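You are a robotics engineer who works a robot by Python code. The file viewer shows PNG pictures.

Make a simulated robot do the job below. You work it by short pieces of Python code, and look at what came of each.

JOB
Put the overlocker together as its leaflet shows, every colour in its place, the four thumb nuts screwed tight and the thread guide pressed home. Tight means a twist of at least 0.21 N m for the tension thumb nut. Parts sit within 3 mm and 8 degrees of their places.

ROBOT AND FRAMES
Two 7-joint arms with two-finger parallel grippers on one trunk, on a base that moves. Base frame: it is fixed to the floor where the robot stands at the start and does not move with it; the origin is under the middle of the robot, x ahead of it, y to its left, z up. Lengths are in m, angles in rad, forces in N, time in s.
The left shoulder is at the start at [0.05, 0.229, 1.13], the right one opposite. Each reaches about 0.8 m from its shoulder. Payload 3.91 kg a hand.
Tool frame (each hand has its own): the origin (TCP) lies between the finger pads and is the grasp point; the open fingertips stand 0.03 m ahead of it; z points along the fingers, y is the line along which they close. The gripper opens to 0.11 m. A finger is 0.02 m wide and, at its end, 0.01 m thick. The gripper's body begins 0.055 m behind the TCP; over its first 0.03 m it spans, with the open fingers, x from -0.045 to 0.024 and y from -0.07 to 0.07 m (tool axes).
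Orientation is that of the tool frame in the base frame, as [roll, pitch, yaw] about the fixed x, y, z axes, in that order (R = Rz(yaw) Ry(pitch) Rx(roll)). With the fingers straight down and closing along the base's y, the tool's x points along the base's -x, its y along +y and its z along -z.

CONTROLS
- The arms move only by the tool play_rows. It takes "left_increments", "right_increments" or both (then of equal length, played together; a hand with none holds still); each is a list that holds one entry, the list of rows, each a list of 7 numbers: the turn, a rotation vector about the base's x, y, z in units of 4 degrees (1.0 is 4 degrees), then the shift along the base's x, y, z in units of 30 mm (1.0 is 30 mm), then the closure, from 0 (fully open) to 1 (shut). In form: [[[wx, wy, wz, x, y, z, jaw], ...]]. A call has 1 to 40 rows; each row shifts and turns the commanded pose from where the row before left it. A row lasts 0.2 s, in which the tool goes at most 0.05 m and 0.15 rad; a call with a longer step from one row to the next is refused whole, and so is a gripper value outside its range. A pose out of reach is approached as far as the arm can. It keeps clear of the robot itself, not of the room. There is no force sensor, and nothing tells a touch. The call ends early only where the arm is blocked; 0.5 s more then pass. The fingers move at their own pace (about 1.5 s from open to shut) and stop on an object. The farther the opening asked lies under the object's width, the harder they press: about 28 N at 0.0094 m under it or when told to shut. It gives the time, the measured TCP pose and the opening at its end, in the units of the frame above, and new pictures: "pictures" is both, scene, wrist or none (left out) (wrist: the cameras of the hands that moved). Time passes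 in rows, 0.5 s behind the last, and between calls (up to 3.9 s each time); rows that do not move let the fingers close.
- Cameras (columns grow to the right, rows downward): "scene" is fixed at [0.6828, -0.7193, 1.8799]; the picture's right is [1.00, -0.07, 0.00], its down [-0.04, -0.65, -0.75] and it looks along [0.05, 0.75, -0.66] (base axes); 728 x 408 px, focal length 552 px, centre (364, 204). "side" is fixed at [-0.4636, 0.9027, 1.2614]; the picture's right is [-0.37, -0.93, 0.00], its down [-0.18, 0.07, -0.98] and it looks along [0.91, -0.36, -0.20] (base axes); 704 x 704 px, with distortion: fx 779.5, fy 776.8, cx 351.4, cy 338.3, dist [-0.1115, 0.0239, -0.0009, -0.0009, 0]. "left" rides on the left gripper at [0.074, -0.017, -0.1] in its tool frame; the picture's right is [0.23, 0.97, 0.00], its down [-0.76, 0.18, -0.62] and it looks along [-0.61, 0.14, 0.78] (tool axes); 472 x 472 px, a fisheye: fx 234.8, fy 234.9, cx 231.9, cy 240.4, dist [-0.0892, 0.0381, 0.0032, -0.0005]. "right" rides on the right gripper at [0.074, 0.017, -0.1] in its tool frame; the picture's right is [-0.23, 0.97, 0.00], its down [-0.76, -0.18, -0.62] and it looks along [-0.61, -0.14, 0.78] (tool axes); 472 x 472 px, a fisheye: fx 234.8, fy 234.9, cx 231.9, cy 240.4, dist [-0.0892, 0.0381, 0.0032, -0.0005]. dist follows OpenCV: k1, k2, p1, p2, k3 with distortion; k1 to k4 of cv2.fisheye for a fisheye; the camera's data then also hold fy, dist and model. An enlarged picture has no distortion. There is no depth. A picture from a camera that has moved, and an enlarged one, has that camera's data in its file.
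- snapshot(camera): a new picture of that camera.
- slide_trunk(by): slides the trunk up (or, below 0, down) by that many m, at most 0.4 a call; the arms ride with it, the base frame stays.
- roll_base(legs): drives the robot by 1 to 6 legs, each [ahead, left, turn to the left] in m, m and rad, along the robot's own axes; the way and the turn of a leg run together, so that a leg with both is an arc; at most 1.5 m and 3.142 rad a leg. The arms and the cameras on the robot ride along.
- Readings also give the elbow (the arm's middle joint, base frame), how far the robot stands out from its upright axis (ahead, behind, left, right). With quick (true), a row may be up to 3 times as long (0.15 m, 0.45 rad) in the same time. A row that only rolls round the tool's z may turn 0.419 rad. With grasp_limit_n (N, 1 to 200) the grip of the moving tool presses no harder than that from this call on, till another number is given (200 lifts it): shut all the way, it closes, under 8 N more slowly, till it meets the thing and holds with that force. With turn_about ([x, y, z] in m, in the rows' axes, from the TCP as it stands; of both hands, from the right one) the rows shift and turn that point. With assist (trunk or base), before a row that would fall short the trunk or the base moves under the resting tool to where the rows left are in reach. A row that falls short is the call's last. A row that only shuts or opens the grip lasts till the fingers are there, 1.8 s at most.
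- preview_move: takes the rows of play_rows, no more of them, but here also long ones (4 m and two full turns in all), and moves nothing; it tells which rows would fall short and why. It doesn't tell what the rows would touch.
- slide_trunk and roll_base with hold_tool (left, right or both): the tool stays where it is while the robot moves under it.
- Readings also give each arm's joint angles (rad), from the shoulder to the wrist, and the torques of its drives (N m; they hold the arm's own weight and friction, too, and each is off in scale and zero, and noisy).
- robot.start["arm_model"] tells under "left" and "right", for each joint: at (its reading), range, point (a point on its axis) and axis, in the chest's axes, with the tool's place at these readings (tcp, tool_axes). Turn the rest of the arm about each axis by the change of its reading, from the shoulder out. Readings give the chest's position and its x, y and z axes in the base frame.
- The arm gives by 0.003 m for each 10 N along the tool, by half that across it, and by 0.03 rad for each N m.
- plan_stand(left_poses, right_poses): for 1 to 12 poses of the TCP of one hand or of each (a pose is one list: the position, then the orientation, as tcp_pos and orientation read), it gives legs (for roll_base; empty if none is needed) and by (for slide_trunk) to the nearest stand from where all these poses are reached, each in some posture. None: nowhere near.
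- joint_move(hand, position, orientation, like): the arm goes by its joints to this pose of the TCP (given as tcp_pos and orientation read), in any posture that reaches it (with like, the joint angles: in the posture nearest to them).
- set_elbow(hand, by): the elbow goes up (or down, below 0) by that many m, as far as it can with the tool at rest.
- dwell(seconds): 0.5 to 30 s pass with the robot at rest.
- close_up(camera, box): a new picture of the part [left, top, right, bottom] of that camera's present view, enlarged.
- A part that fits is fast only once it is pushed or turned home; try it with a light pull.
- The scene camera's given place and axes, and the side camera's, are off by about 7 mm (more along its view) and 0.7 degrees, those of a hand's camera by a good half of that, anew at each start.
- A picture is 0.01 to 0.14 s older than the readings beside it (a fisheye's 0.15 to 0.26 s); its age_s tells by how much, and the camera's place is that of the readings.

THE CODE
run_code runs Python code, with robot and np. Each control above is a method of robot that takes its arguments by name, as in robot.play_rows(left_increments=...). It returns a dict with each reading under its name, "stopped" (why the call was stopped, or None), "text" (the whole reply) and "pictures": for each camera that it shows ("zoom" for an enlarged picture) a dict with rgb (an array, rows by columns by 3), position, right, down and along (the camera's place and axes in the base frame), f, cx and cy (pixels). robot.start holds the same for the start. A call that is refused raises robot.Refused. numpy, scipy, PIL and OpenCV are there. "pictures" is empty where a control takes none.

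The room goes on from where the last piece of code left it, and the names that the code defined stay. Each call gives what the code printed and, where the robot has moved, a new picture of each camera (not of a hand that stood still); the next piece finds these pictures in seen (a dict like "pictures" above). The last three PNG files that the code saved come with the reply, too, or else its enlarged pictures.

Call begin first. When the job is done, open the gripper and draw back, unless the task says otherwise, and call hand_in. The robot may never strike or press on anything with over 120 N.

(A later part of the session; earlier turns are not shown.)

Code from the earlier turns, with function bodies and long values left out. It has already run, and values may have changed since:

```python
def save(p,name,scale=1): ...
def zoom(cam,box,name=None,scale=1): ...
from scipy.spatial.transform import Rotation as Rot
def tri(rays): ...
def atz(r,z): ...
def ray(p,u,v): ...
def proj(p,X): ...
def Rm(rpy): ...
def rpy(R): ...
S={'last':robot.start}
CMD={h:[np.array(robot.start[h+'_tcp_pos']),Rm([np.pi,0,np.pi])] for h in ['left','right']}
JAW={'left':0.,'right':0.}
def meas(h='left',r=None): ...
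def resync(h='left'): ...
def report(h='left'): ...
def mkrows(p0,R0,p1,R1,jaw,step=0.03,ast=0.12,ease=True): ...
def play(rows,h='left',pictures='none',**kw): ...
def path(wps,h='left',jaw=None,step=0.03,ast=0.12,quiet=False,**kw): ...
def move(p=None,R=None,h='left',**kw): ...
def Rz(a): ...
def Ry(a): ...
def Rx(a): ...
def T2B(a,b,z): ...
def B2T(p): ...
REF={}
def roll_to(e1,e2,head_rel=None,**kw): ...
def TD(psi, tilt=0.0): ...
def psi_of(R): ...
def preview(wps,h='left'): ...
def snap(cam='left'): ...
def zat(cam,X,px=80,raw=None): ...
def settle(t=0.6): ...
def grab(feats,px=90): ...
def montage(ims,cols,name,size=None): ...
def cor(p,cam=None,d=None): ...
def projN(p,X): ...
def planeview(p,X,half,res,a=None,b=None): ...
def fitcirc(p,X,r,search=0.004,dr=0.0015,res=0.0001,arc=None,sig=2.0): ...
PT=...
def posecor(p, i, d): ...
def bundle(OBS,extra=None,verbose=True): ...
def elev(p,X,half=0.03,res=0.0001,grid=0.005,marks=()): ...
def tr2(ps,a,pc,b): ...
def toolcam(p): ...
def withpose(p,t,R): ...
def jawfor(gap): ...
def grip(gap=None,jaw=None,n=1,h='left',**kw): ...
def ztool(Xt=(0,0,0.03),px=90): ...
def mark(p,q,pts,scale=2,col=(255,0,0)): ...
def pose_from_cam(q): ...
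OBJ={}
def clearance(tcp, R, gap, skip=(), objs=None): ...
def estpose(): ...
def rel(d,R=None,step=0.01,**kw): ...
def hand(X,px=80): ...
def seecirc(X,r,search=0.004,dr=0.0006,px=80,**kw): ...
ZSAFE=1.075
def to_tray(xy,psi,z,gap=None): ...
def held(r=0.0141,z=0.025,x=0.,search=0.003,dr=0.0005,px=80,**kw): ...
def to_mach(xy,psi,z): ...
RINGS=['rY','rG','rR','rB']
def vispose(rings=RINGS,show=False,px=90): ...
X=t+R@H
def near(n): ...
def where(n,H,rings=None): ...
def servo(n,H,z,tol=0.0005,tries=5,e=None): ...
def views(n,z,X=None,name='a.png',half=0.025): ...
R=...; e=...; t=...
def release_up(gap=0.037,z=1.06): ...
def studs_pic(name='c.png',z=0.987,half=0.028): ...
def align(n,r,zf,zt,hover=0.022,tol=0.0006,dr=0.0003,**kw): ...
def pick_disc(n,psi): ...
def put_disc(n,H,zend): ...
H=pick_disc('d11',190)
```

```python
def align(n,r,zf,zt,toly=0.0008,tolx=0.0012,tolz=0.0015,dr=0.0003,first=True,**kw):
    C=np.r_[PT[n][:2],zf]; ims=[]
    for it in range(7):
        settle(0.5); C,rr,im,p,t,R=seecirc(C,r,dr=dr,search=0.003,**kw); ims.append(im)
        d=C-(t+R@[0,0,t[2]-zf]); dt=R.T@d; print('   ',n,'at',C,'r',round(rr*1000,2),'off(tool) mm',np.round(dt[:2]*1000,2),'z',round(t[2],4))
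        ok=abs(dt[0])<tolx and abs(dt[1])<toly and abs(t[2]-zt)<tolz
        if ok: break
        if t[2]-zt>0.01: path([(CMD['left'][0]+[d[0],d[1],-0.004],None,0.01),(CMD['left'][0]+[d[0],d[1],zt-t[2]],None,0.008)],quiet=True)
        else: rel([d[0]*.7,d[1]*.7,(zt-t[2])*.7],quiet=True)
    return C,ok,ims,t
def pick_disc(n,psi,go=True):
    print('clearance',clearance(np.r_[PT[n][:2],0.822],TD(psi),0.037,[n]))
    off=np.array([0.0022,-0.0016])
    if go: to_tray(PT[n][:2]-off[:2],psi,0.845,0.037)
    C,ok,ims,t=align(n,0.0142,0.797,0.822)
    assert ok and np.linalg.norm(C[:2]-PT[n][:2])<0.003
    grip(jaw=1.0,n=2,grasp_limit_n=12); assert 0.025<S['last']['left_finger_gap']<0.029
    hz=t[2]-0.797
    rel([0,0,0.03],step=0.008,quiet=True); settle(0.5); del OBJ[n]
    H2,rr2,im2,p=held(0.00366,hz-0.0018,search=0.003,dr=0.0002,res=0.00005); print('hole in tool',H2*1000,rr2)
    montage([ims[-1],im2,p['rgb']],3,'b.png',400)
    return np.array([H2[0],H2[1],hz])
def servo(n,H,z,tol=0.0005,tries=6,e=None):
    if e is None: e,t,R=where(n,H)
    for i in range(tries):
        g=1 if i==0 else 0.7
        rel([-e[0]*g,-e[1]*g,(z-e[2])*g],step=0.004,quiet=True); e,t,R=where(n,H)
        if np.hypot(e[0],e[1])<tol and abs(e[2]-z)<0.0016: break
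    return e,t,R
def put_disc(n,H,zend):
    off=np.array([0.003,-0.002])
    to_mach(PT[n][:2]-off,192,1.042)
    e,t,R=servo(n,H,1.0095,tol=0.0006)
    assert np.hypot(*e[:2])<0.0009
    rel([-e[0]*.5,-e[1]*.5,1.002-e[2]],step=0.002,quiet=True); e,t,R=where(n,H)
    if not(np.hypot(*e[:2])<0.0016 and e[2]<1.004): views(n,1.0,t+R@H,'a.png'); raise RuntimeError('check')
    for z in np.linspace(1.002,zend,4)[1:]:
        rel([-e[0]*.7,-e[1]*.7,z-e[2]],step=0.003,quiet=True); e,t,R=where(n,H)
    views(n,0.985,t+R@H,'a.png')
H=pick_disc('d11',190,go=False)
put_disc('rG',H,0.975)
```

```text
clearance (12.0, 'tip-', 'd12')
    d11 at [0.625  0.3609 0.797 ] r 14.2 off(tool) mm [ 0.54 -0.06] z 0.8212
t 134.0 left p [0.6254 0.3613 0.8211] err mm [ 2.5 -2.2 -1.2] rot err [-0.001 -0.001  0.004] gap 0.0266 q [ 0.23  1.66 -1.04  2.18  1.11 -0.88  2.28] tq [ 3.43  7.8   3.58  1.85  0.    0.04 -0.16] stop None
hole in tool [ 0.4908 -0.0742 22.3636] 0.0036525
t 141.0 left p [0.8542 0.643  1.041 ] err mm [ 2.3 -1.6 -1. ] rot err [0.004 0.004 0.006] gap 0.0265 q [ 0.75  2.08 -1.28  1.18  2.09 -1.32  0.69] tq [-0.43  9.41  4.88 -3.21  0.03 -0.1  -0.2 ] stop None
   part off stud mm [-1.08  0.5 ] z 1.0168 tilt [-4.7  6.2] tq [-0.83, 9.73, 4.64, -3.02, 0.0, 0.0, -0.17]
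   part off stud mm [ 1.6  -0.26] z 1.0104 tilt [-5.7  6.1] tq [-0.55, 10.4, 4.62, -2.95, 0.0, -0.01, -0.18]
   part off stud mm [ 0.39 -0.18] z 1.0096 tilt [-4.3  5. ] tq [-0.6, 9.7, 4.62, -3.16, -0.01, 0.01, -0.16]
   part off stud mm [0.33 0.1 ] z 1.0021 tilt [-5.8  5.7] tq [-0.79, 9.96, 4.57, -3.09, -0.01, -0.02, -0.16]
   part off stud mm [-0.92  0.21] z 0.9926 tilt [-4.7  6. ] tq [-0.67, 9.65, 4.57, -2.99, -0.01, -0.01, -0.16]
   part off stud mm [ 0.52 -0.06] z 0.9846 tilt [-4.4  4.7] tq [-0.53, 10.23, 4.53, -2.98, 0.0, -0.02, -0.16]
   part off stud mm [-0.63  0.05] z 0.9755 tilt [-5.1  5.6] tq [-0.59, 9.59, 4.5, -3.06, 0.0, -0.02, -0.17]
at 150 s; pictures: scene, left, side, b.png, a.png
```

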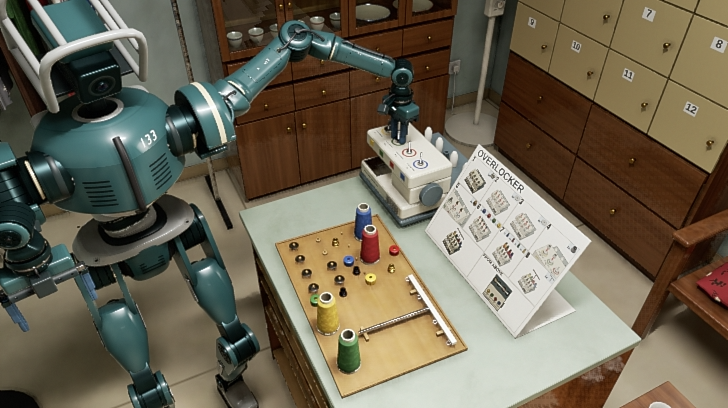

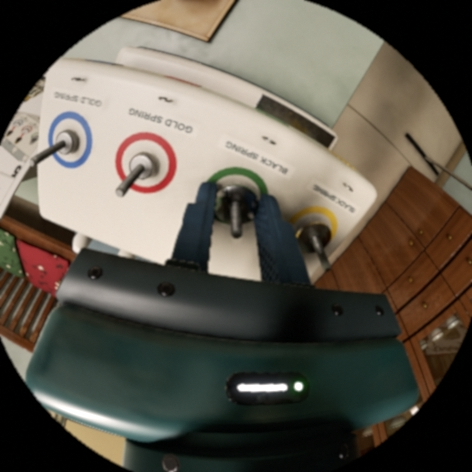

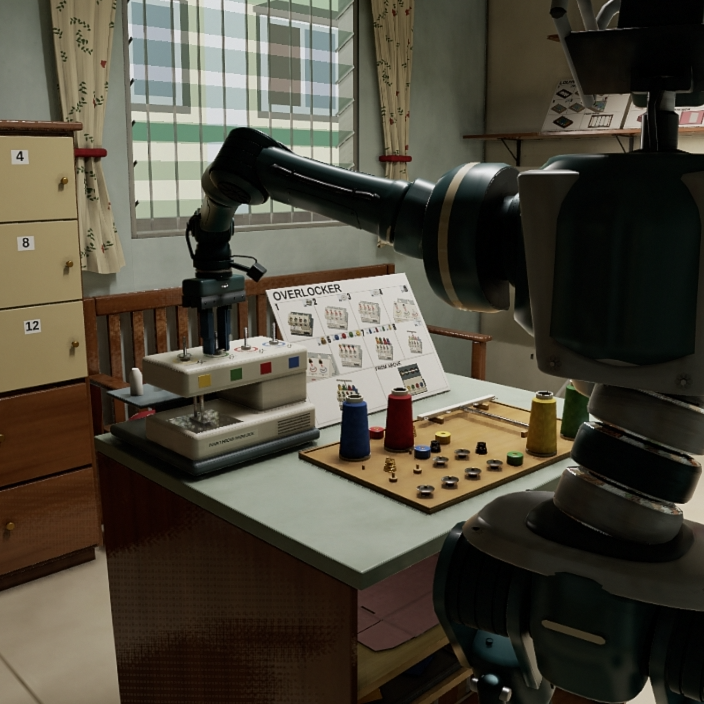

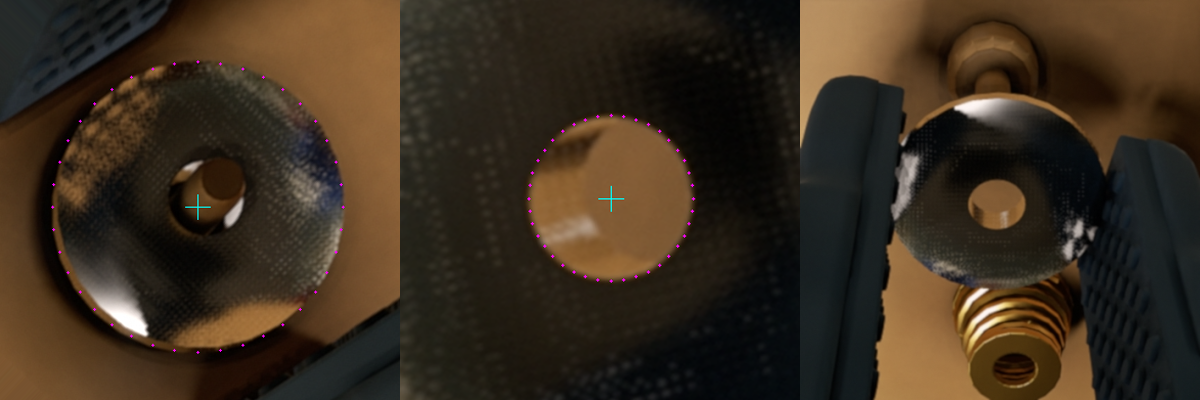

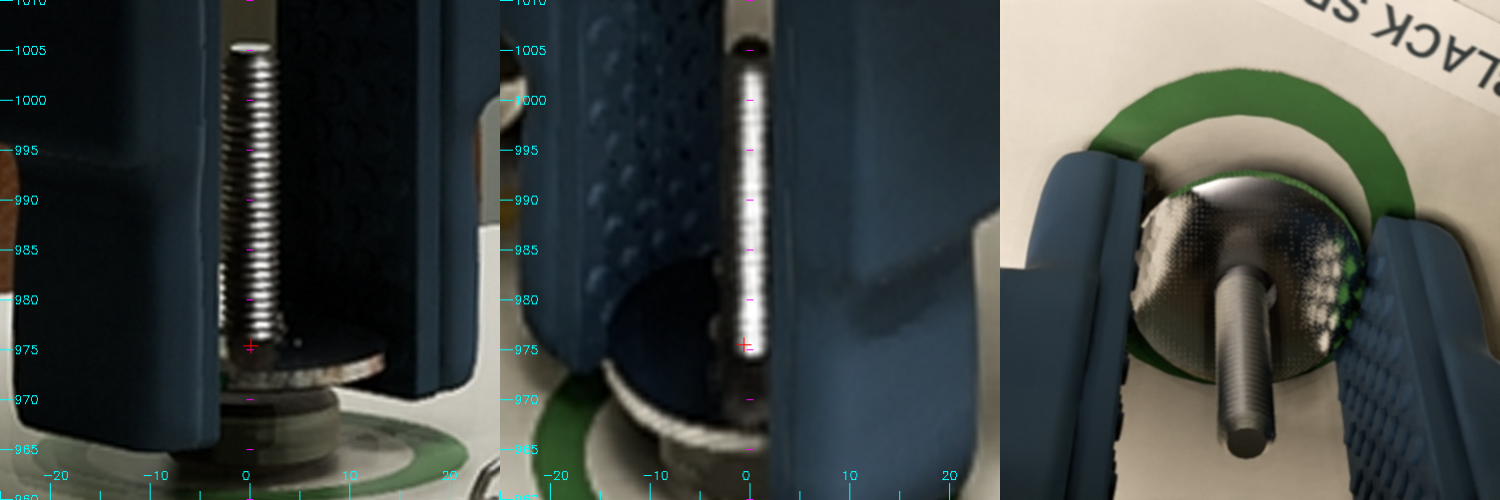

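```python
release_up()
cs_,cc_=cor(REF['s_all']),cor(REF['c_all'])
for n,a,b in [('leaf TL',(266,289),(478,144.5)),('leaf TR',(405,273),(591,240)),('leaf BR',(449,389),(517,338))]:
    X,e=tri([ray(cs_,*a),ray(cc_,*b)]); print(n,B2T(X),np.round(e,4))
PSI={'rY':192,'rG':192,'rR':180,'rB':168}
def put_disc(n,H,zend):
    off=np.array([0.003,-0.002])
    to_mach(PT[n][:2]-off,PSI[n],1.042)
    e,t,R=servo(n,H,1.0095,tol=0.0006)
    assert np.hypot(*e[:2])<0.0009
    rel([-e[0]*.5,-e[1]*.5,1.002-e[2]],step=0.002,quiet=True); e,t,R=where(n,H)
    if not(np.hypot(*e[:2])<0.0016 and e[2]<1.004): views(n,1.0,t+R@H,'a.png'); raise RuntimeError('check')
    for z in np.linspace(1.002,zend,4)[1:]:
        rel([-e[0]*.55,-e[1]*.55,z-e[2]],step=0.003,quiet=True); e,t,R=where(n,H)
    views(n,0.985,t+R@H,'a.png')
H=pick_disc('d12',160)
put_disc('rR',H,0.975)
```

```text
t 151.2 left p [0.8539 0.6436 1.0002] err mm [ 2.2 -0.6  1. ] rot err [0.004 0.004 0.006] gap 0.0366 q [ 0.78  2.03 -1.39  1.19  2.1  -1.22  0.69] tq [-0.5   9.59  4.44 -2.98  0.01 -0.01 -0.17] stop None
leaf TL [1.1628 0.0577 1.046 ] [0.0015 0.0015]
leaf TR [ 1.168  -0.3624  1.0452] [0.0012 0.0012]
leaf BR [ 1.0242 -0.3641  0.7828] [0.0007 0.0007]
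clearance (11.5, 'tip-', 'd13')
t 157.5 left p [0.6452 0.308  0.8446] err mm [ 3.  -2.3 -0.4] rot err [0.005 0.004 0.009] gap 0.0366 q [ 0.22  1.52 -0.79  2.11  1.21 -1.13  1.68] tq [ 4.36  8.23  4.42  1.91 -0.1   0.13 -0.12] stop None
    d12 at [0.6448 0.3089 0.797 ] r 14.17 off(tool) mm [ 0.3  -0.68] z 0.8441
    d12 at [0.6448 0.3085 0.797 ] r 14.08 off(tool) mm [-0.51  0.79] z 0.8223
t 160.9 left p [0.6444 0.308  0.8224] err mm [ 2.5 -1.6 -0.5] rot err [0.005 0.004 0.01 ] gap 0.0257 q [ 0.2   1.46 -0.81  2.07  1.16 -1.11  1.68] tq [ 4.8   7.5   4.59  2.09  0.01  0.01 -0.16] stop None
hole in tool [-0.6075  0.1    23.4724] 0.0036600000000000005
t 168.0 left p [0.8798 0.5832 1.0405] err mm [ 3.  -2.3 -1.5] rot err [ 0.001 -0.001  0.007] gap 0.0257 q [ 0.62  1.98 -1.07  1.17  2.04 -1.34  0.61] tq [ 1.72 11.19  4.64 -2.42  0.01  0.09 -0.12] stop None
   part off stud mm [ 1.16 -0.06] z 1.0157 tilt [0.8 3.4] tq [1.28, 11.77, 4.83, -2.81, 0.0, -0.01, -0.16]
   part off stud mm [-0.2   0.27] z 1.0104 tilt [-0.3  2.5] tq [1.05, 11.57, 4.79, -2.82, -0.01, -0.01, -0.17]
   part off stud mm [-0.3   0.12] z 1.0016 tilt [-0.6  2. ] tq [1.12, 11.37, 4.7, -2.51, -0.02, 0.12, -0.12]
   part off stud mm [-0.48  0.6 ] z 0.9939 tilt [-0.2  1.8] tq [0.86, 11.65, 4.74, -2.82, 0.01, 0.0, -0.16]
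   part off stud mm [-0.4   0.08] z 0.9828 tilt [-1.2  1.4] tq [1.32, 11.19, 4.71, -2.82, 0.0, 0.0, -0.16]
   part off stud mm [-0.28  0.01] z 0.9752 tilt [-0.8  2.1] tq [1.24, 11.11, 4.69, -2.82, 0.0, 0.01, -0.16]
at 177 s; pictures: scene, left, side, b.png, a.png
```

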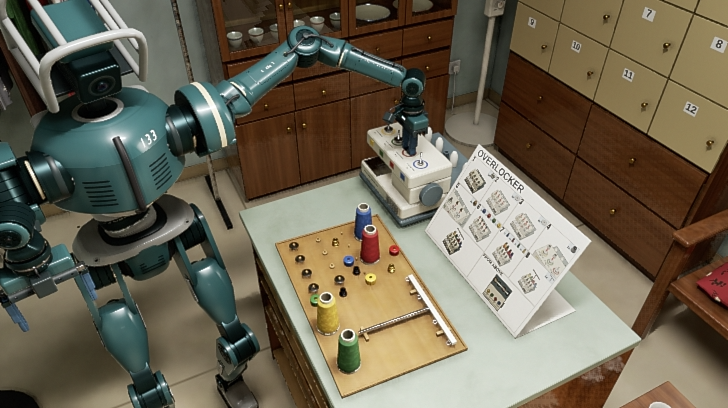

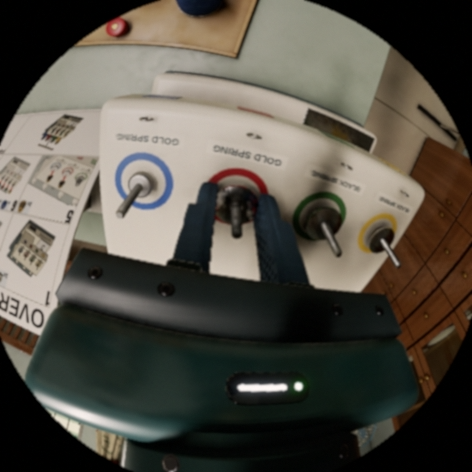

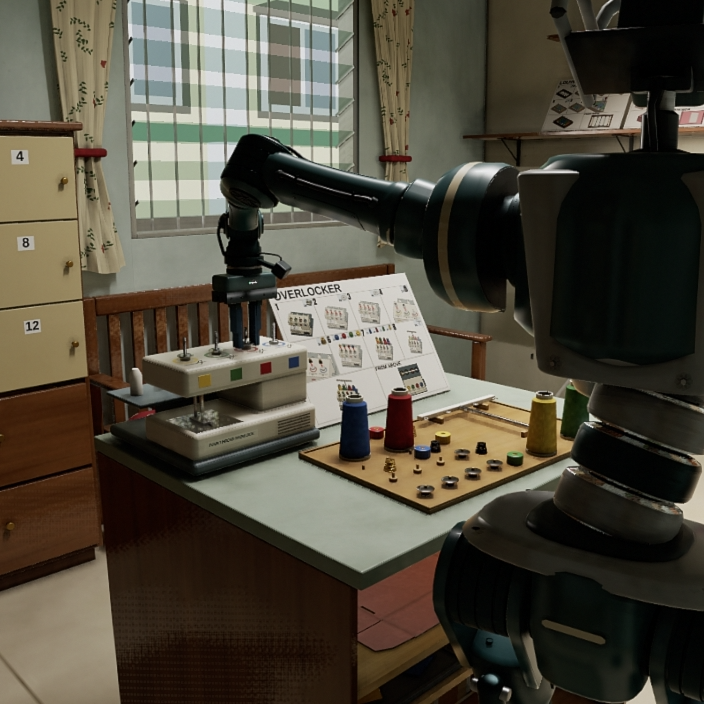

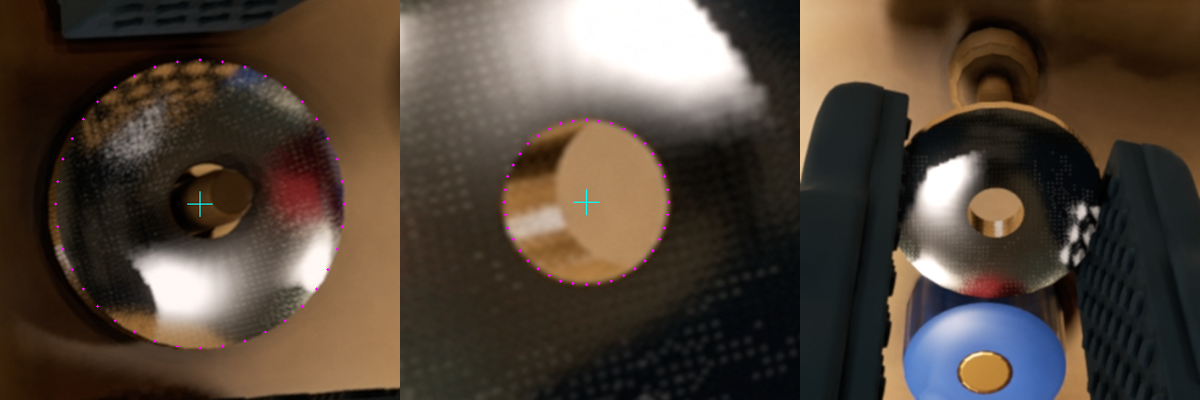

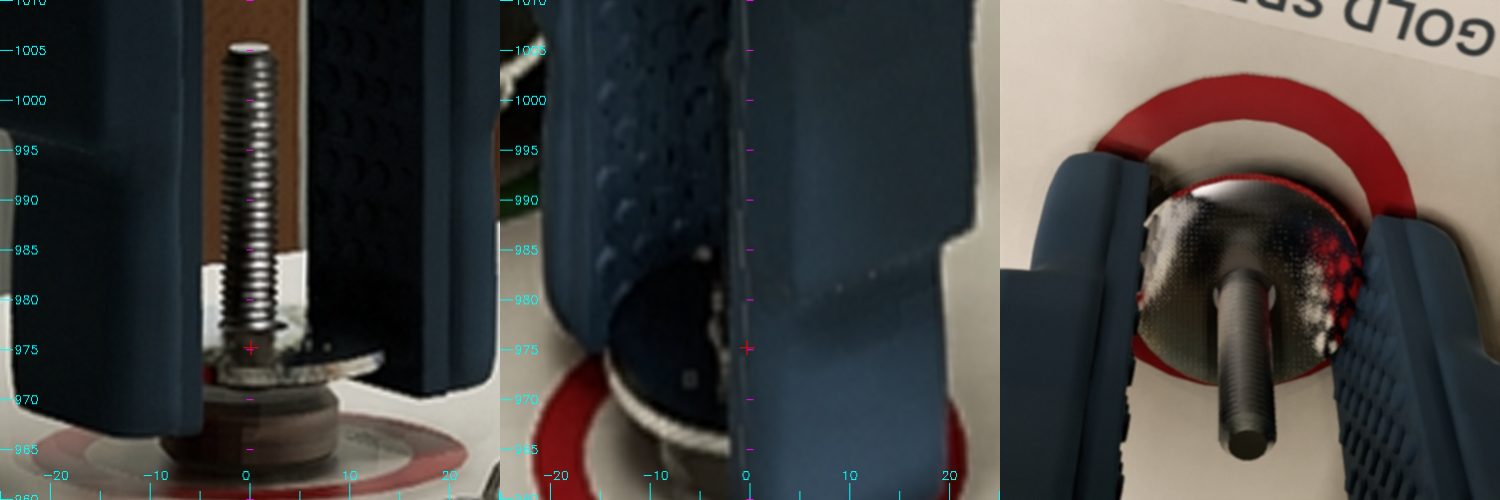

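```python
release_up()
H=pick_disc('d13',110)
put_disc('rB',H,0.975)
release_up(); studs_pic('b.png')
```

```text
t 177.9 left p [0.8792 0.5836 1.    ] err mm [ 2.8 -1.4 -1. ] rot err [ 0.001 -0.001  0.007] gap 0.0365 q [ 0.64  1.94 -1.18  1.19  2.05 -1.25  0.61] tq [ 1.34 11.02  4.65 -2.74  0.    0.   -0.17] stop None
clearance (14.9, 'tip+', 'sk1')
t 184.6 left p [0.6638 0.2558 0.8442] err mm [ 2.6 -1.7 -0.8] rot err [0.003 0.    0.003] gap 0.0365 q [ 0.3   1.28 -0.68  1.98  1.17 -1.36  0.74] tq [ 5.75  7.38  5.42  2.53  0.1   0.08 -0.12] stop None
    d13 at [0.6635 0.2551 0.797 ] r 14.05 off(tool) mm [-0.26 -0.99] z 0.8447
    d13 at [0.6635 0.2556 0.797 ] r 14.13 off(tool) mm [-1.1  0.8] z 0.823
t 188.1 left p [0.6616 0.2556 0.8233] err mm [ 1. -1.  1.] rot err [0.003 0.    0.003] gap 0.0256 q [ 0.28  1.25 -0.71  1.94  1.12 -1.33  0.74] tq [ 6.33  6.73  5.21  2.51  0.    0.02 -0.16] stop None
hole in tool [-0.7167  0.0667 24.153 ] 0.003584166666666667
t 195.5 left p [0.904  0.5247 1.0442] err mm [ 2.2 -1.7  2.2] rot err [ 0.003 -0.001  0.001] gap 0.0256 q [ 0.4   1.87 -0.75  1.11  1.96 -1.41  0.51] tq [ 3.6  13.51  4.74 -2.    0.03  0.09 -0.11] stop None
   part off stud mm [0.48 0.31] z 1.0172 tilt [1.1 2.5] tq [3.13, 13.44, 4.96, -2.35, 0.0, -0.01, -0.17]
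   part off stud mm [-0.29 -0.24] z 1.0091 tilt [0.9 2.5] tq [2.85, 12.48, 4.97, -2.45, 0.0, 0.01, -0.16]
   part off stud mm [ 0.85 -0.42] z 1.0012 tilt [0.2 2.4] tq [3.28, 13.5, 4.94, -2.25, 0.01, -0.02, -0.16]
   part off stud mm [-0.41 -0.32] z 0.9933 tilt [-0.1  3.9] tq [3.22, 13.22, 4.97, -2.27, 0.08, 0.01, -0.16]
   part off stud mm [ 0.24 -0.03] z 0.9843 tilt [1.1 2.8] tq [3.13, 12.69, 4.82, -2.37, -0.01, 0.0, -0.15]
   part off stud mm [-0.02 -0.33] z 0.9749 tilt [1.3 2.9] tq [3.25, 13.43, 4.86, -2.35, -0.01, -0.01, -0.16]
t 205.1 left p [0.9034 0.5244 1.0014] err mm [ 2.3 -2.2  1.1] rot err [ 0.003 -0.001  0.001] gap 0.0365 q [ 0.41  1.83 -0.84  1.13  1.97 -1.31  0.52] tq [ 3.28 12.86  4.78 -2.32  0.01  0.01 -0.16] stop None
at 207 s; pictures: scene, left, side, a.png, b.png
```

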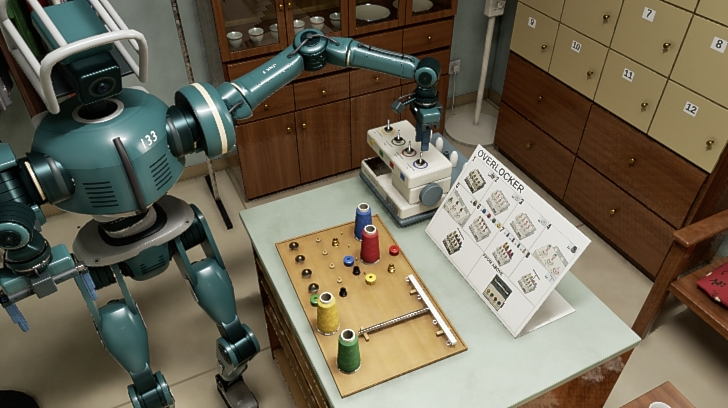

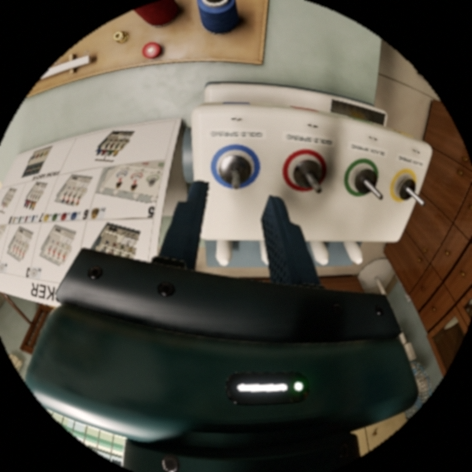

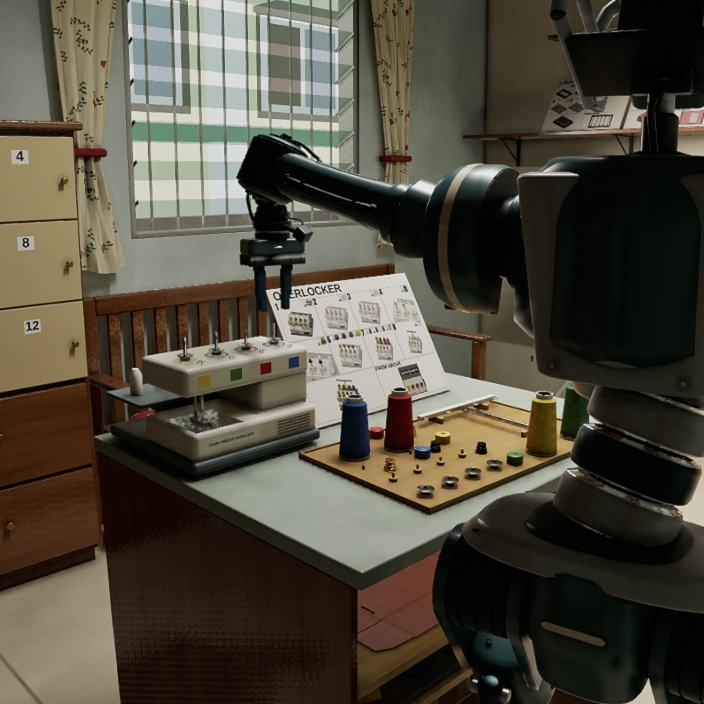

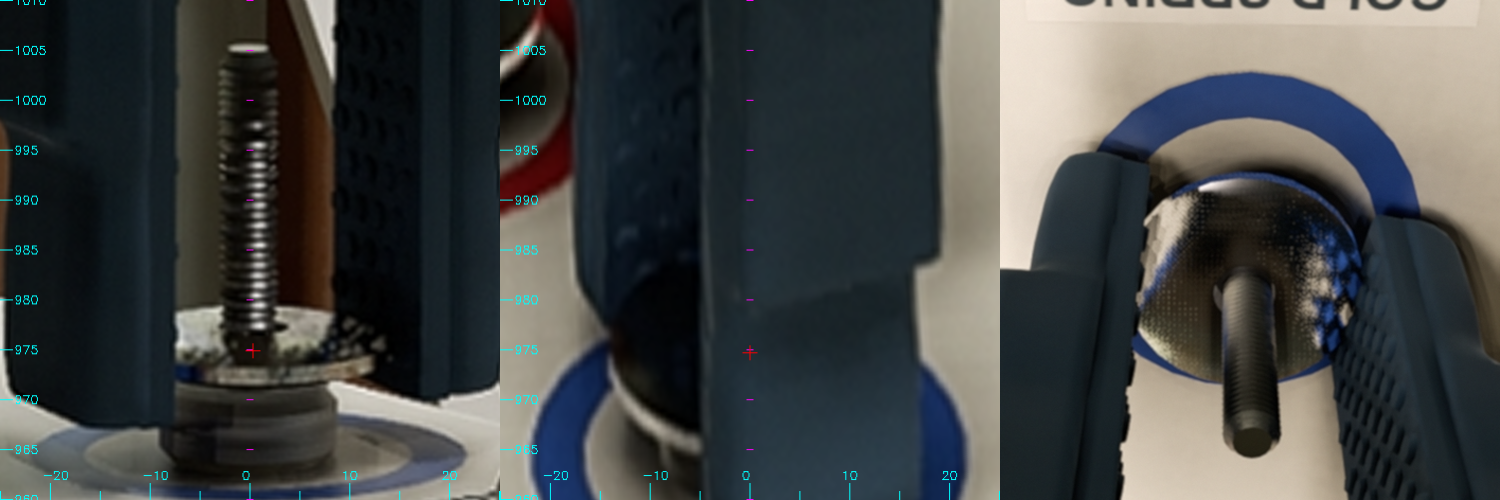

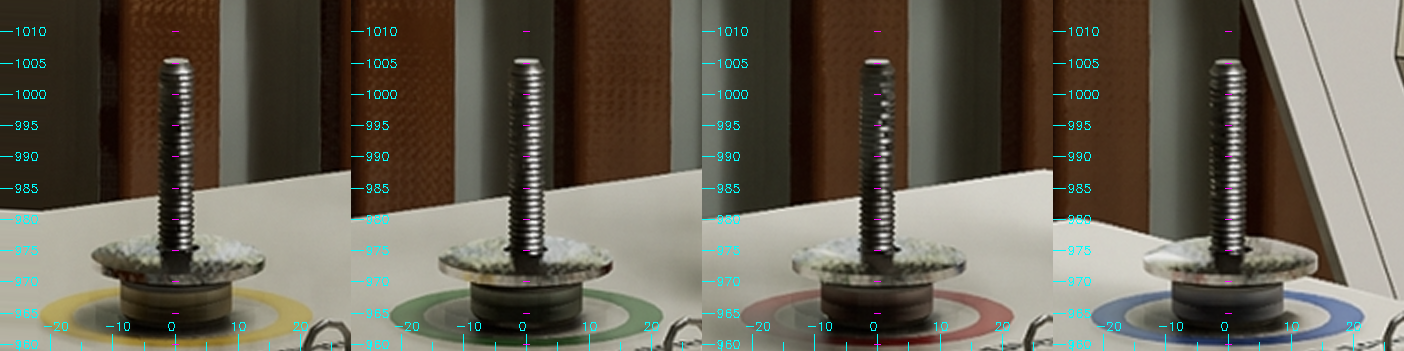

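```python
for dn_,psi,sn in [('d00',110,'rY'),('d01',110,'rG')]:
    H=pick_disc(dn_,psi)
    put_disc(sn,H,0.9757+0.03-H[2])
    release_up()
studs_pic('b.png')
```

```text
clearance (27.7, 'tip-', 'd01')
t 209.8 left p [0.602  0.43   1.0039] err mm [ 65.6  38.2 158.9] rot err [0.004 0.002 0.327] gap 0.0365 q [ 0.7   2.36 -1.14  2.51  1.74 -0.96  0.71] tq [-0.76  4.44  3.48 -1.16  0.   -0.05 -0.18] stop None
    d00 at [0.5387 0.39   0.797 ] r 14.1 off(tool) mm [ 36.15 -66.17] z 1.0036
    d00 at [0.5385 0.3894 0.797 ] r 14.08 off(tool) mm [ 36.65 -65.23] z 1.0023
    d00 at [0.5388 0.3887 0.797 ] r 14.08 off(tool) mm [ 34.95 -62.38] z 1.003
    d00 at [0.538  0.3893 0.797 ] r 14.08 off(tool) mm [ 35.45 -61.62] z 1.003
    d00 at [0.5373 0.3905 0.797 ] r 14.03 off(tool) mm [ 35.09 -60.11] z 1.0011
    d00 at [0.5382 0.3898 0.797 ] r 14.07 off(tool) mm [ 33.9  -57.99] z 1.0016
    d00 at [0.5383 0.389  0.797 ] r 14.12 off(tool) mm [ 33.28 -56.71] z 1.0025
Traceback (most recent call last):
  File "code36", line 3, in <module>
    H=pick_disc(dn_,psi)
  File "code33", line 17, in pick_disc
    assert ok and np.linalg.norm(C[:2]-PT[n][:2])<0.003
           ^^^^^^^^^^^^^^^^^^^^^^^^^^^^^^^^^^^^^^^^^^^^
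AssertionError
at 217 s; pictures: scene, left, side, 496_zoom.png, 500_zoom.png, 504_zoom.png
```

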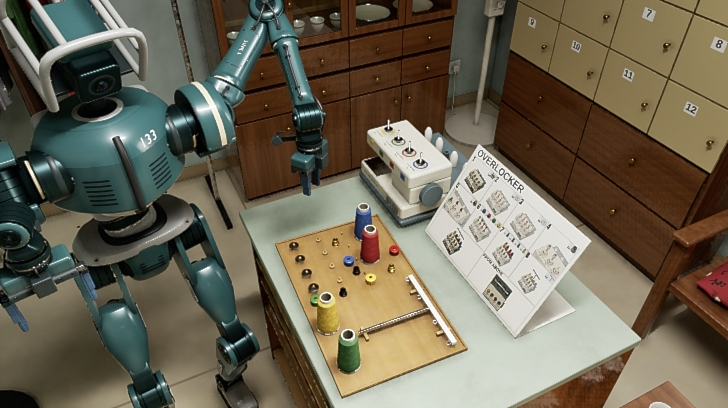

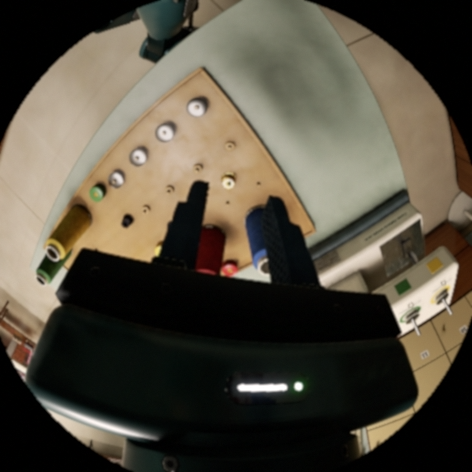

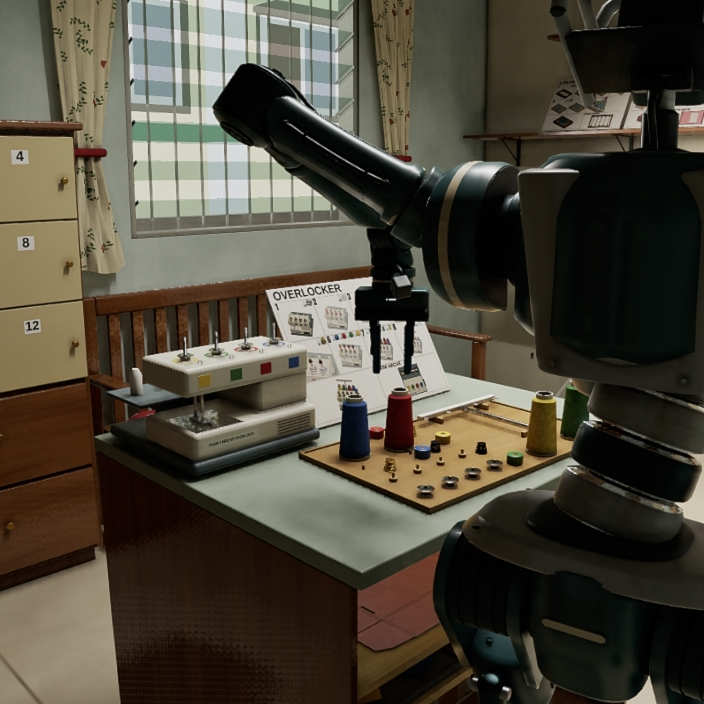

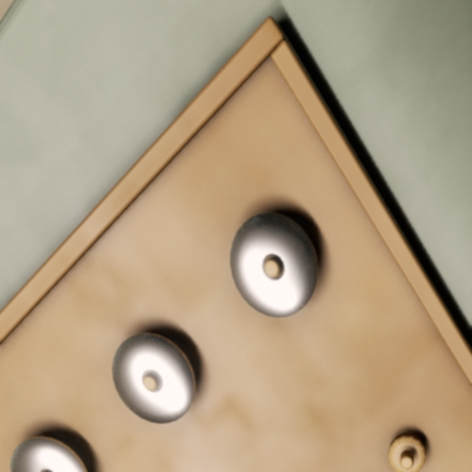

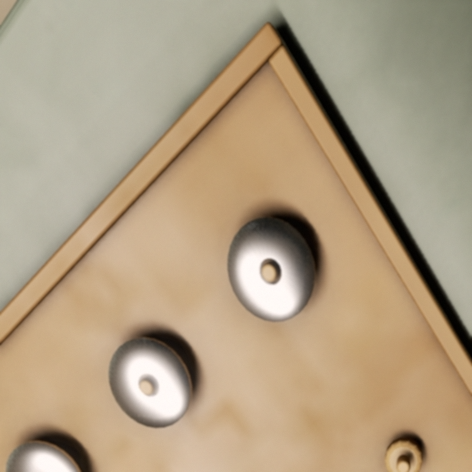

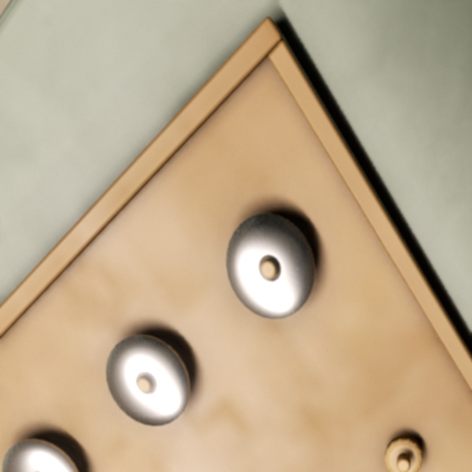

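```python
print(S['last']['text'][:300])
resync('left')
def play(rows,h='left',pictures='none',maxerr=0.009,**kw):
    for i in range(0,len(rows),40):
        ch=[[float(x) for x in r] for r in rows[i:i+40]]
        r=robot.play_rows(**{h+'_increments':[ch]},**({'pictures':pictures} if pictures!='none' else {}),**kw)
        S['last']=r
        ta=np.array(kw.get('turn_about',[0,0,0]),float)
        for row in ch:
            dR=Rot.from_rotvec(np.array(row[:3])*np.radians(4)).as_matrix()
            CMD[h][0]=CMD[h][0]+np.array(row[3:6])*0.03+ta-dR@ta; ta=dR@ta; CMD[h][1]=dR@CMD[h][1]; JAW[h]=row[6]
        p,R=meas(h); ang=np.linalg.norm(Rot.from_matrix(R@CMD[h][1].T).as_rotvec())
        if r['stopped'] or np.linalg.norm(p-CMD[h][0])>maxerr or ang>kw.get('maxang',0.06):
            print('SHORT/STOPPED',p-CMD[h][0],ang,r['text']); resync(h); raise RuntimeError('stopped')
    return r
move(T2B(0.78,0.12,1.0),TD(130))
r=robot.slide_trunk(by=0.05); S['last']=r; resync('left'); resync('right'); print(r['chest position'],r['trunk travel left (down, up)'])
def to_tray(xy,psi,z,gap=None):
    p=CMD['left'][0]; j=None if gap is None else jawfor(gap)
    wps=[]; near_=B2T(np.r_[xy,0])[0]<0.69 and B2T(np.r_[xy,0])[1]>0
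    if B2T(p)[0]>0.93:
        wps+=[(np.r_[p[:2],max(p[2],ZSAFE)],None,0.02),(T2B(0.88,0.2,ZSAFE),None,0.04)]
    elif p[2]<0.96: wps+=[(np.r_[p[:2],0.96],None,0.025)]
    if near_: wps+=[(T2B(0.735,0.08,0.96),TD(psi),0.04),(T2B(0.70,0.08,0.88),None,0.03),(np.r_[xy,0.865],None,0.025),(np.r_[xy,z],None,0.025)]
    else: wps+=[(np.r_[xy,0.97],TD(psi),0.04),(np.r_[xy,z],None,0.025)]
    return path(wps,jaw=j)
def to_mach(xy,psi,z):
    p=CMD['left'][0]; wps=[]; pt=B2T(p)
    if pt[0]<0.93:
        if pt[0]<0.69 and pt[1]>0: wps+=[(np.r_[p[:2],max(p[2],0.865)],None,0.025),(T2B(0.70,0.08,0.885),None,0.025),(T2B(0.735,0.08,0.97),None,0.03)]
        elif p[2]<0.96: wps+=[(np.r_[p[:2],0.96],None,0.025)]
        wps+=[(T2B(0.88,0.2,ZSAFE),TD(psi),0.04)]
    else: wps+=[(np.r_[p[:2],max(p[2],ZSAFE)],None,0.02)]
    wps+=[(np.r_[xy,ZSAFE],TD(psi),0.035),(np.r_[xy,z],None,0.012)]
    return path(wps)
for w in [T2B(0.735,0.08,0.96),T2B(0.72,0.08,0.92),T2B(0.70,0.08,0.88)]: print(clearance(w,TD(110),0.037))
preview([(T2B(0.735,0.08,0.96),TD(110)),(T2B(0.70,0.08,0.88),None),(np.r_[PT['d00'][:2],0.865],None),(np.r_[PT['d00'][:2],0.82],None)])
to_tray(PT['d00'][:2],110,0.845,0.037)
```

```text
time: 216.6
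left_tcp_pos: [0.5989, 0.4212, 1.003]
left_orientation: [-3.136, -0.02, 2.637]
left_finger_gap: 0.0365
left_joint angles: [0.682, 2.325, -1.114, 2.512, 1.747, -0.981, 0.745]
left_joint torques: [-0.98, 4.31, 3.54, -0.75, -0.06, -0.08, -0.12]
left_elbow: [0.5062, 0.6512, 1.3572]
left hand
t 217.8 left p [0.6762 0.408  0.9985] err mm [ 0.8 -0.2 -1.5] rot err [-0.     0.005  0.   ] gap 0.0365 q [ 0.63  2.16 -1.03  2.24  1.79 -1.06  0.67] tq [ 1.26  6.99  4.4  -0.87 -0.09  0.11 -0.15] stop None
[0.1592, 0.3377, 1.2482] [-0.468, 0.035]
(66.3, 'tip+', 'cR')
(67.5, 'f+', 'cR')
(50.4, 'tip-', 'd01')
every row is in reach
t 222.2 left p [0.5387 0.392  0.8447] err mm [ 0.1  1.8 -0.3] rot err [ 0.003  0.002 -0.001] gap 0.0365 q [ 0.21  1.6  -1.29  2.36  0.66 -0.87  1.27] tq [ 1.57  7.45  1.82  3.11  0.1   0.09 -0.21] stop None
at 222 s; pictures: scene, right, left, side
```

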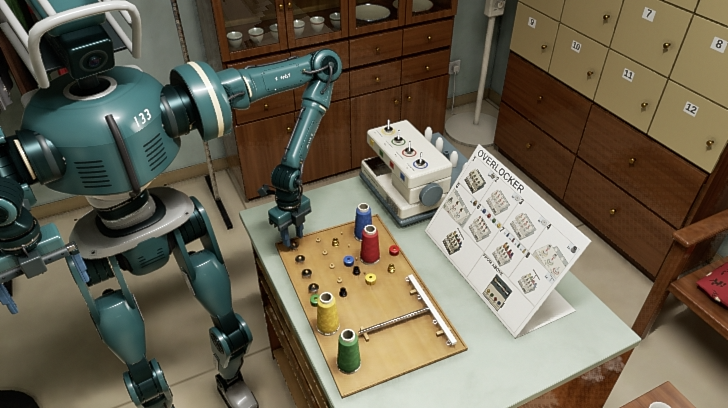

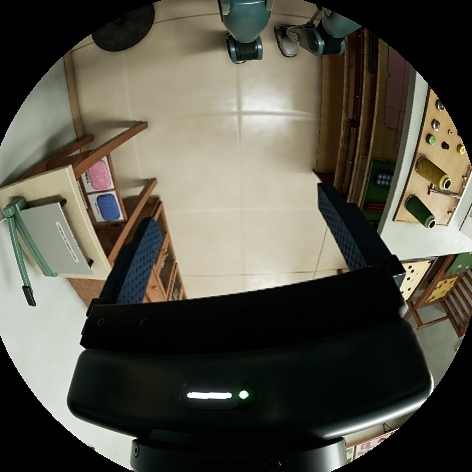

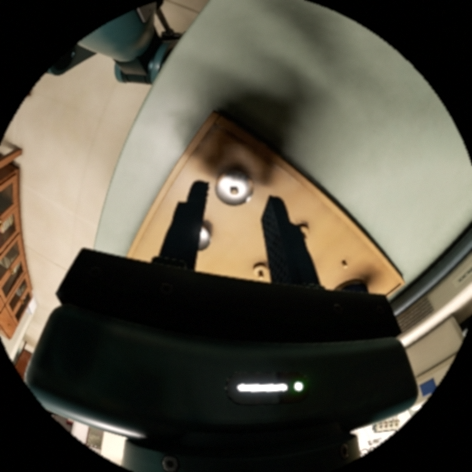

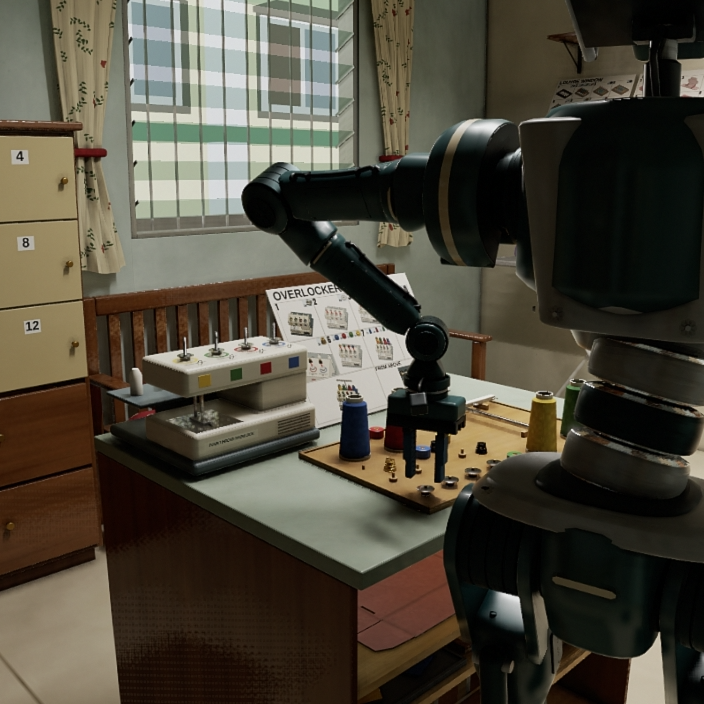

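```python
OFFT=np.zeros(2); OFFM=np.zeros(2)
def pick_disc(n,psi,go=True):
    print('clearance',clearance(np.r_[PT[n][:2],0.822],TD(psi),0.037,[n]))
    if go: to_tray(PT[n][:2]-OFFT,psi,0.845,0.037)
    C,ok,ims,t=align(n,0.0142,0.797,0.822)
    assert ok and np.linalg.norm(C[:2]-PT[n][:2])<0.003
    OFFT[:]=(t-CMD['left'][0])[:2]
    grip(jaw=1.0,n=2,grasp_limit_n=12); assert 0.025<S['last']['left_finger_gap']<0.029
    hz=t[2]-0.797
    rel([0,0,0.03],step=0.008,quiet=True); settle(0.5); del OBJ[n]
    H2,rr2,im2,p=held(0.00366,hz-0.0018,search=0.003,dr=0.0002,res=0.00005); print('hole in tool',H2*1000,rr2)
    montage([ims[-1],im2,p['rgb']],3,'b.png',400)
    return np.array([H2[0],H2[1],hz])
def where(n,H,rings=None):
    settle(0.5); t,R,vis=vispose(rings or near(n)); X=t+R@H; e=X-np.r_[PT[n][:2],0]
    print('   off',np.round(e[:2]*1000,2),'z',round(X[2],4),'tilt',np.round(R[:2,2]*1000,0)); return e,t,R
def put_disc(n,H,zend):
    to_mach(PT[n][:2]-OFFM,PSI[n],1.042)
    e,t,R=servo(n,H,1.0095,tol=0.0006)
    assert np.hypot(*e[:2])<0.0009
    OFFM[:]=(t-CMD['left'][0])[:2]
    rel([-e[0]*.5,-e[1]*.5,1.002-e[2]],step=0.002,quiet=True); e,t,R=where(n,H)
    if not(np.hypot(*e[:2])<0.0016 and e[2]<1.004): views(n,1.0,t+R@H,'a.png'); raise RuntimeError('check')
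    for z in np.linspace(1.002,zend,4)[1:]:
        rel([-e[0]*.55,-e[1]*.55,z-e[2]],step=0.003,quiet=True); e,t,R=where(n,H)
    views(n,0.985,t+R@H,'a.png')
for dn_,psi,sn,go in [('d00',110,'rY',False),('d01',110,'rG',True)]:
    H=pick_disc(dn_,psi,go)
    put_disc(sn,H,0.9757+0.03-H[2])
    release_up()
studs_pic('b.png')
```

```text
clearance (27.7, 'tip-', 'd01')
    d00 at [0.5398 0.3894 0.797 ] r 14.28 off(tool) mm [-2.6  -1.46] z 0.8457
    d00 at [0.5394 0.3899 0.797 ] r 14.02 off(tool) mm [0.82 0.46] z 0.8215
t 226.0 left p [0.5393 0.3885 0.8218] err mm [0.1 1.2 0.5] rot err [ 0.003  0.002 -0.001] gap 0.0258 q [ 0.2   1.53 -1.3   2.29  0.64 -0.87  1.27] tq [ 2.33  6.74  2.05  3.54  0.    0.02 -0.16] stop None
hole in tool [ 0.9     0.0425 22.6979] 0.0035266666666666667
t 235.3 left p [0.8285 0.7031 1.0413] err mm [-1.5  1.4 -0.7] rot err [ 0.    -0.001  0.002] gap 0.0258 q [ 0.86  2.09 -1.57  1.14  2.18 -1.18  0.51] tq [-1.97  8.39  3.88 -3.42 -0.04  0.09 -0.12] stop None
   off [-0.51  1.33] z 1.0171 tilt [-0.  2.]
   off [-0.8   0.19] z 1.0102 tilt [-1.  2.]
   off [0.2  0.11] z 1.0091 tilt [-1.  2.]
   off [ 0.61 -0.52] z 1.0019 tilt [1. 2.]
   off [ 0.48 -0.65] z 0.9948 tilt [-1.  2.]
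   off [0.56 0.95] z 0.9886 tilt [-2.  2.]
   off [-0.28  0.3 ] z 0.9814 tilt [0. 2.]
t 245.4 left p [0.8303 0.7035 1.0067] err mm [0.3 3.2 0.9] rot err [0.002 0.    0.002] gap 0.0365 q [ 0.89  2.04 -1.67  1.13  2.2  -1.1   0.51] tq [-2.04  8.75  3.81 -3.4   0.    0.01 -0.18] stop None
clearance (28.0, 'tip-', 'd02')
t 253.3 left p [0.5573 0.3389 0.8445] err mm [ 0.2  3.1 -0.5] rot err [-0.005 -0.    -0.001] gap 0.0365 q [ 0.3   1.47 -1.19  2.28  0.83 -1.01  1.15] tq [ 3.25  6.86  2.97  3.66 -0.02  0.11 -0.14] stop None
    d01 at [0.5579 0.3364 0.797 ] r 14.3 off(tool) mm [-1.79 -1.29] z 0.8451
    d01 at [0.5576 0.3365 0.797 ] r 14.03 off(tool) mm [0.65 1.15] z 0.8207
    d01 at [0.5583 0.3367 0.797 ] r 14.08 off(tool) mm [-0.18  0.31] z 0.8223
t 257.8 left p [0.557  0.3369 0.8226] err mm [-0.6  2.4 -0.2] rot err [-0.006 -0.002  0.   ] gap 0.0253 q [ 0.28  1.41 -1.2   2.21  0.79 -1.    1.15] tq [ 3.51  6.36  3.05  3.41  0.    0.02 -0.16] stop None
hole in tool [-0.1242  0.1    23.4532] 0.0035600000000000002
t 266.5 left p [0.8557 0.6422 1.0406] err mm [ 0.7  1.6 -1.4] rot err [ 0.003 -0.002 -0.004] gap 0.0253 q [ 0.74  2.01 -1.41  1.19  2.14 -1.16  0.67] tq [-0.07 10.2   4.29 -2.91  0.06  0.08 -0.18] stop None
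   off [ 0.59 -0.05] z 1.0155 tilt [3. 3.]
   off [0.6  0.25] z 1.0094 tilt [2. 4.]
   off [0.58 0.3 ] z 1.0095 tilt [3. 4.]
   off [-0.29 -0.32] z 1.0094 tilt [3. 4.]
   off [-0.6   0.06] z 1.0025 tilt [6. 4.]
   off [-0.21 -0.33] z 0.9944 tilt [2. 5.]
   off [-0.18  0.15] z 0.9872 tilt [2. 4.]
   off [ 0.62 -0.52] z 0.9809 tilt [3. 4.]
t 277.2 left p [0.8545 0.6412 1.0063] err mm [ 0.3  0.7 -1. ] rot err [ 0.002 -0.002 -0.007] gap 0.0366 q [ 0.76  1.96 -1.5   1.18  2.16 -1.09  0.66] tq [-0.07  9.82  3.98 -3.18  0.    0.02 -0.17] stop None
at 279 s; pictures: scene, left, side, a.png, b.png
```

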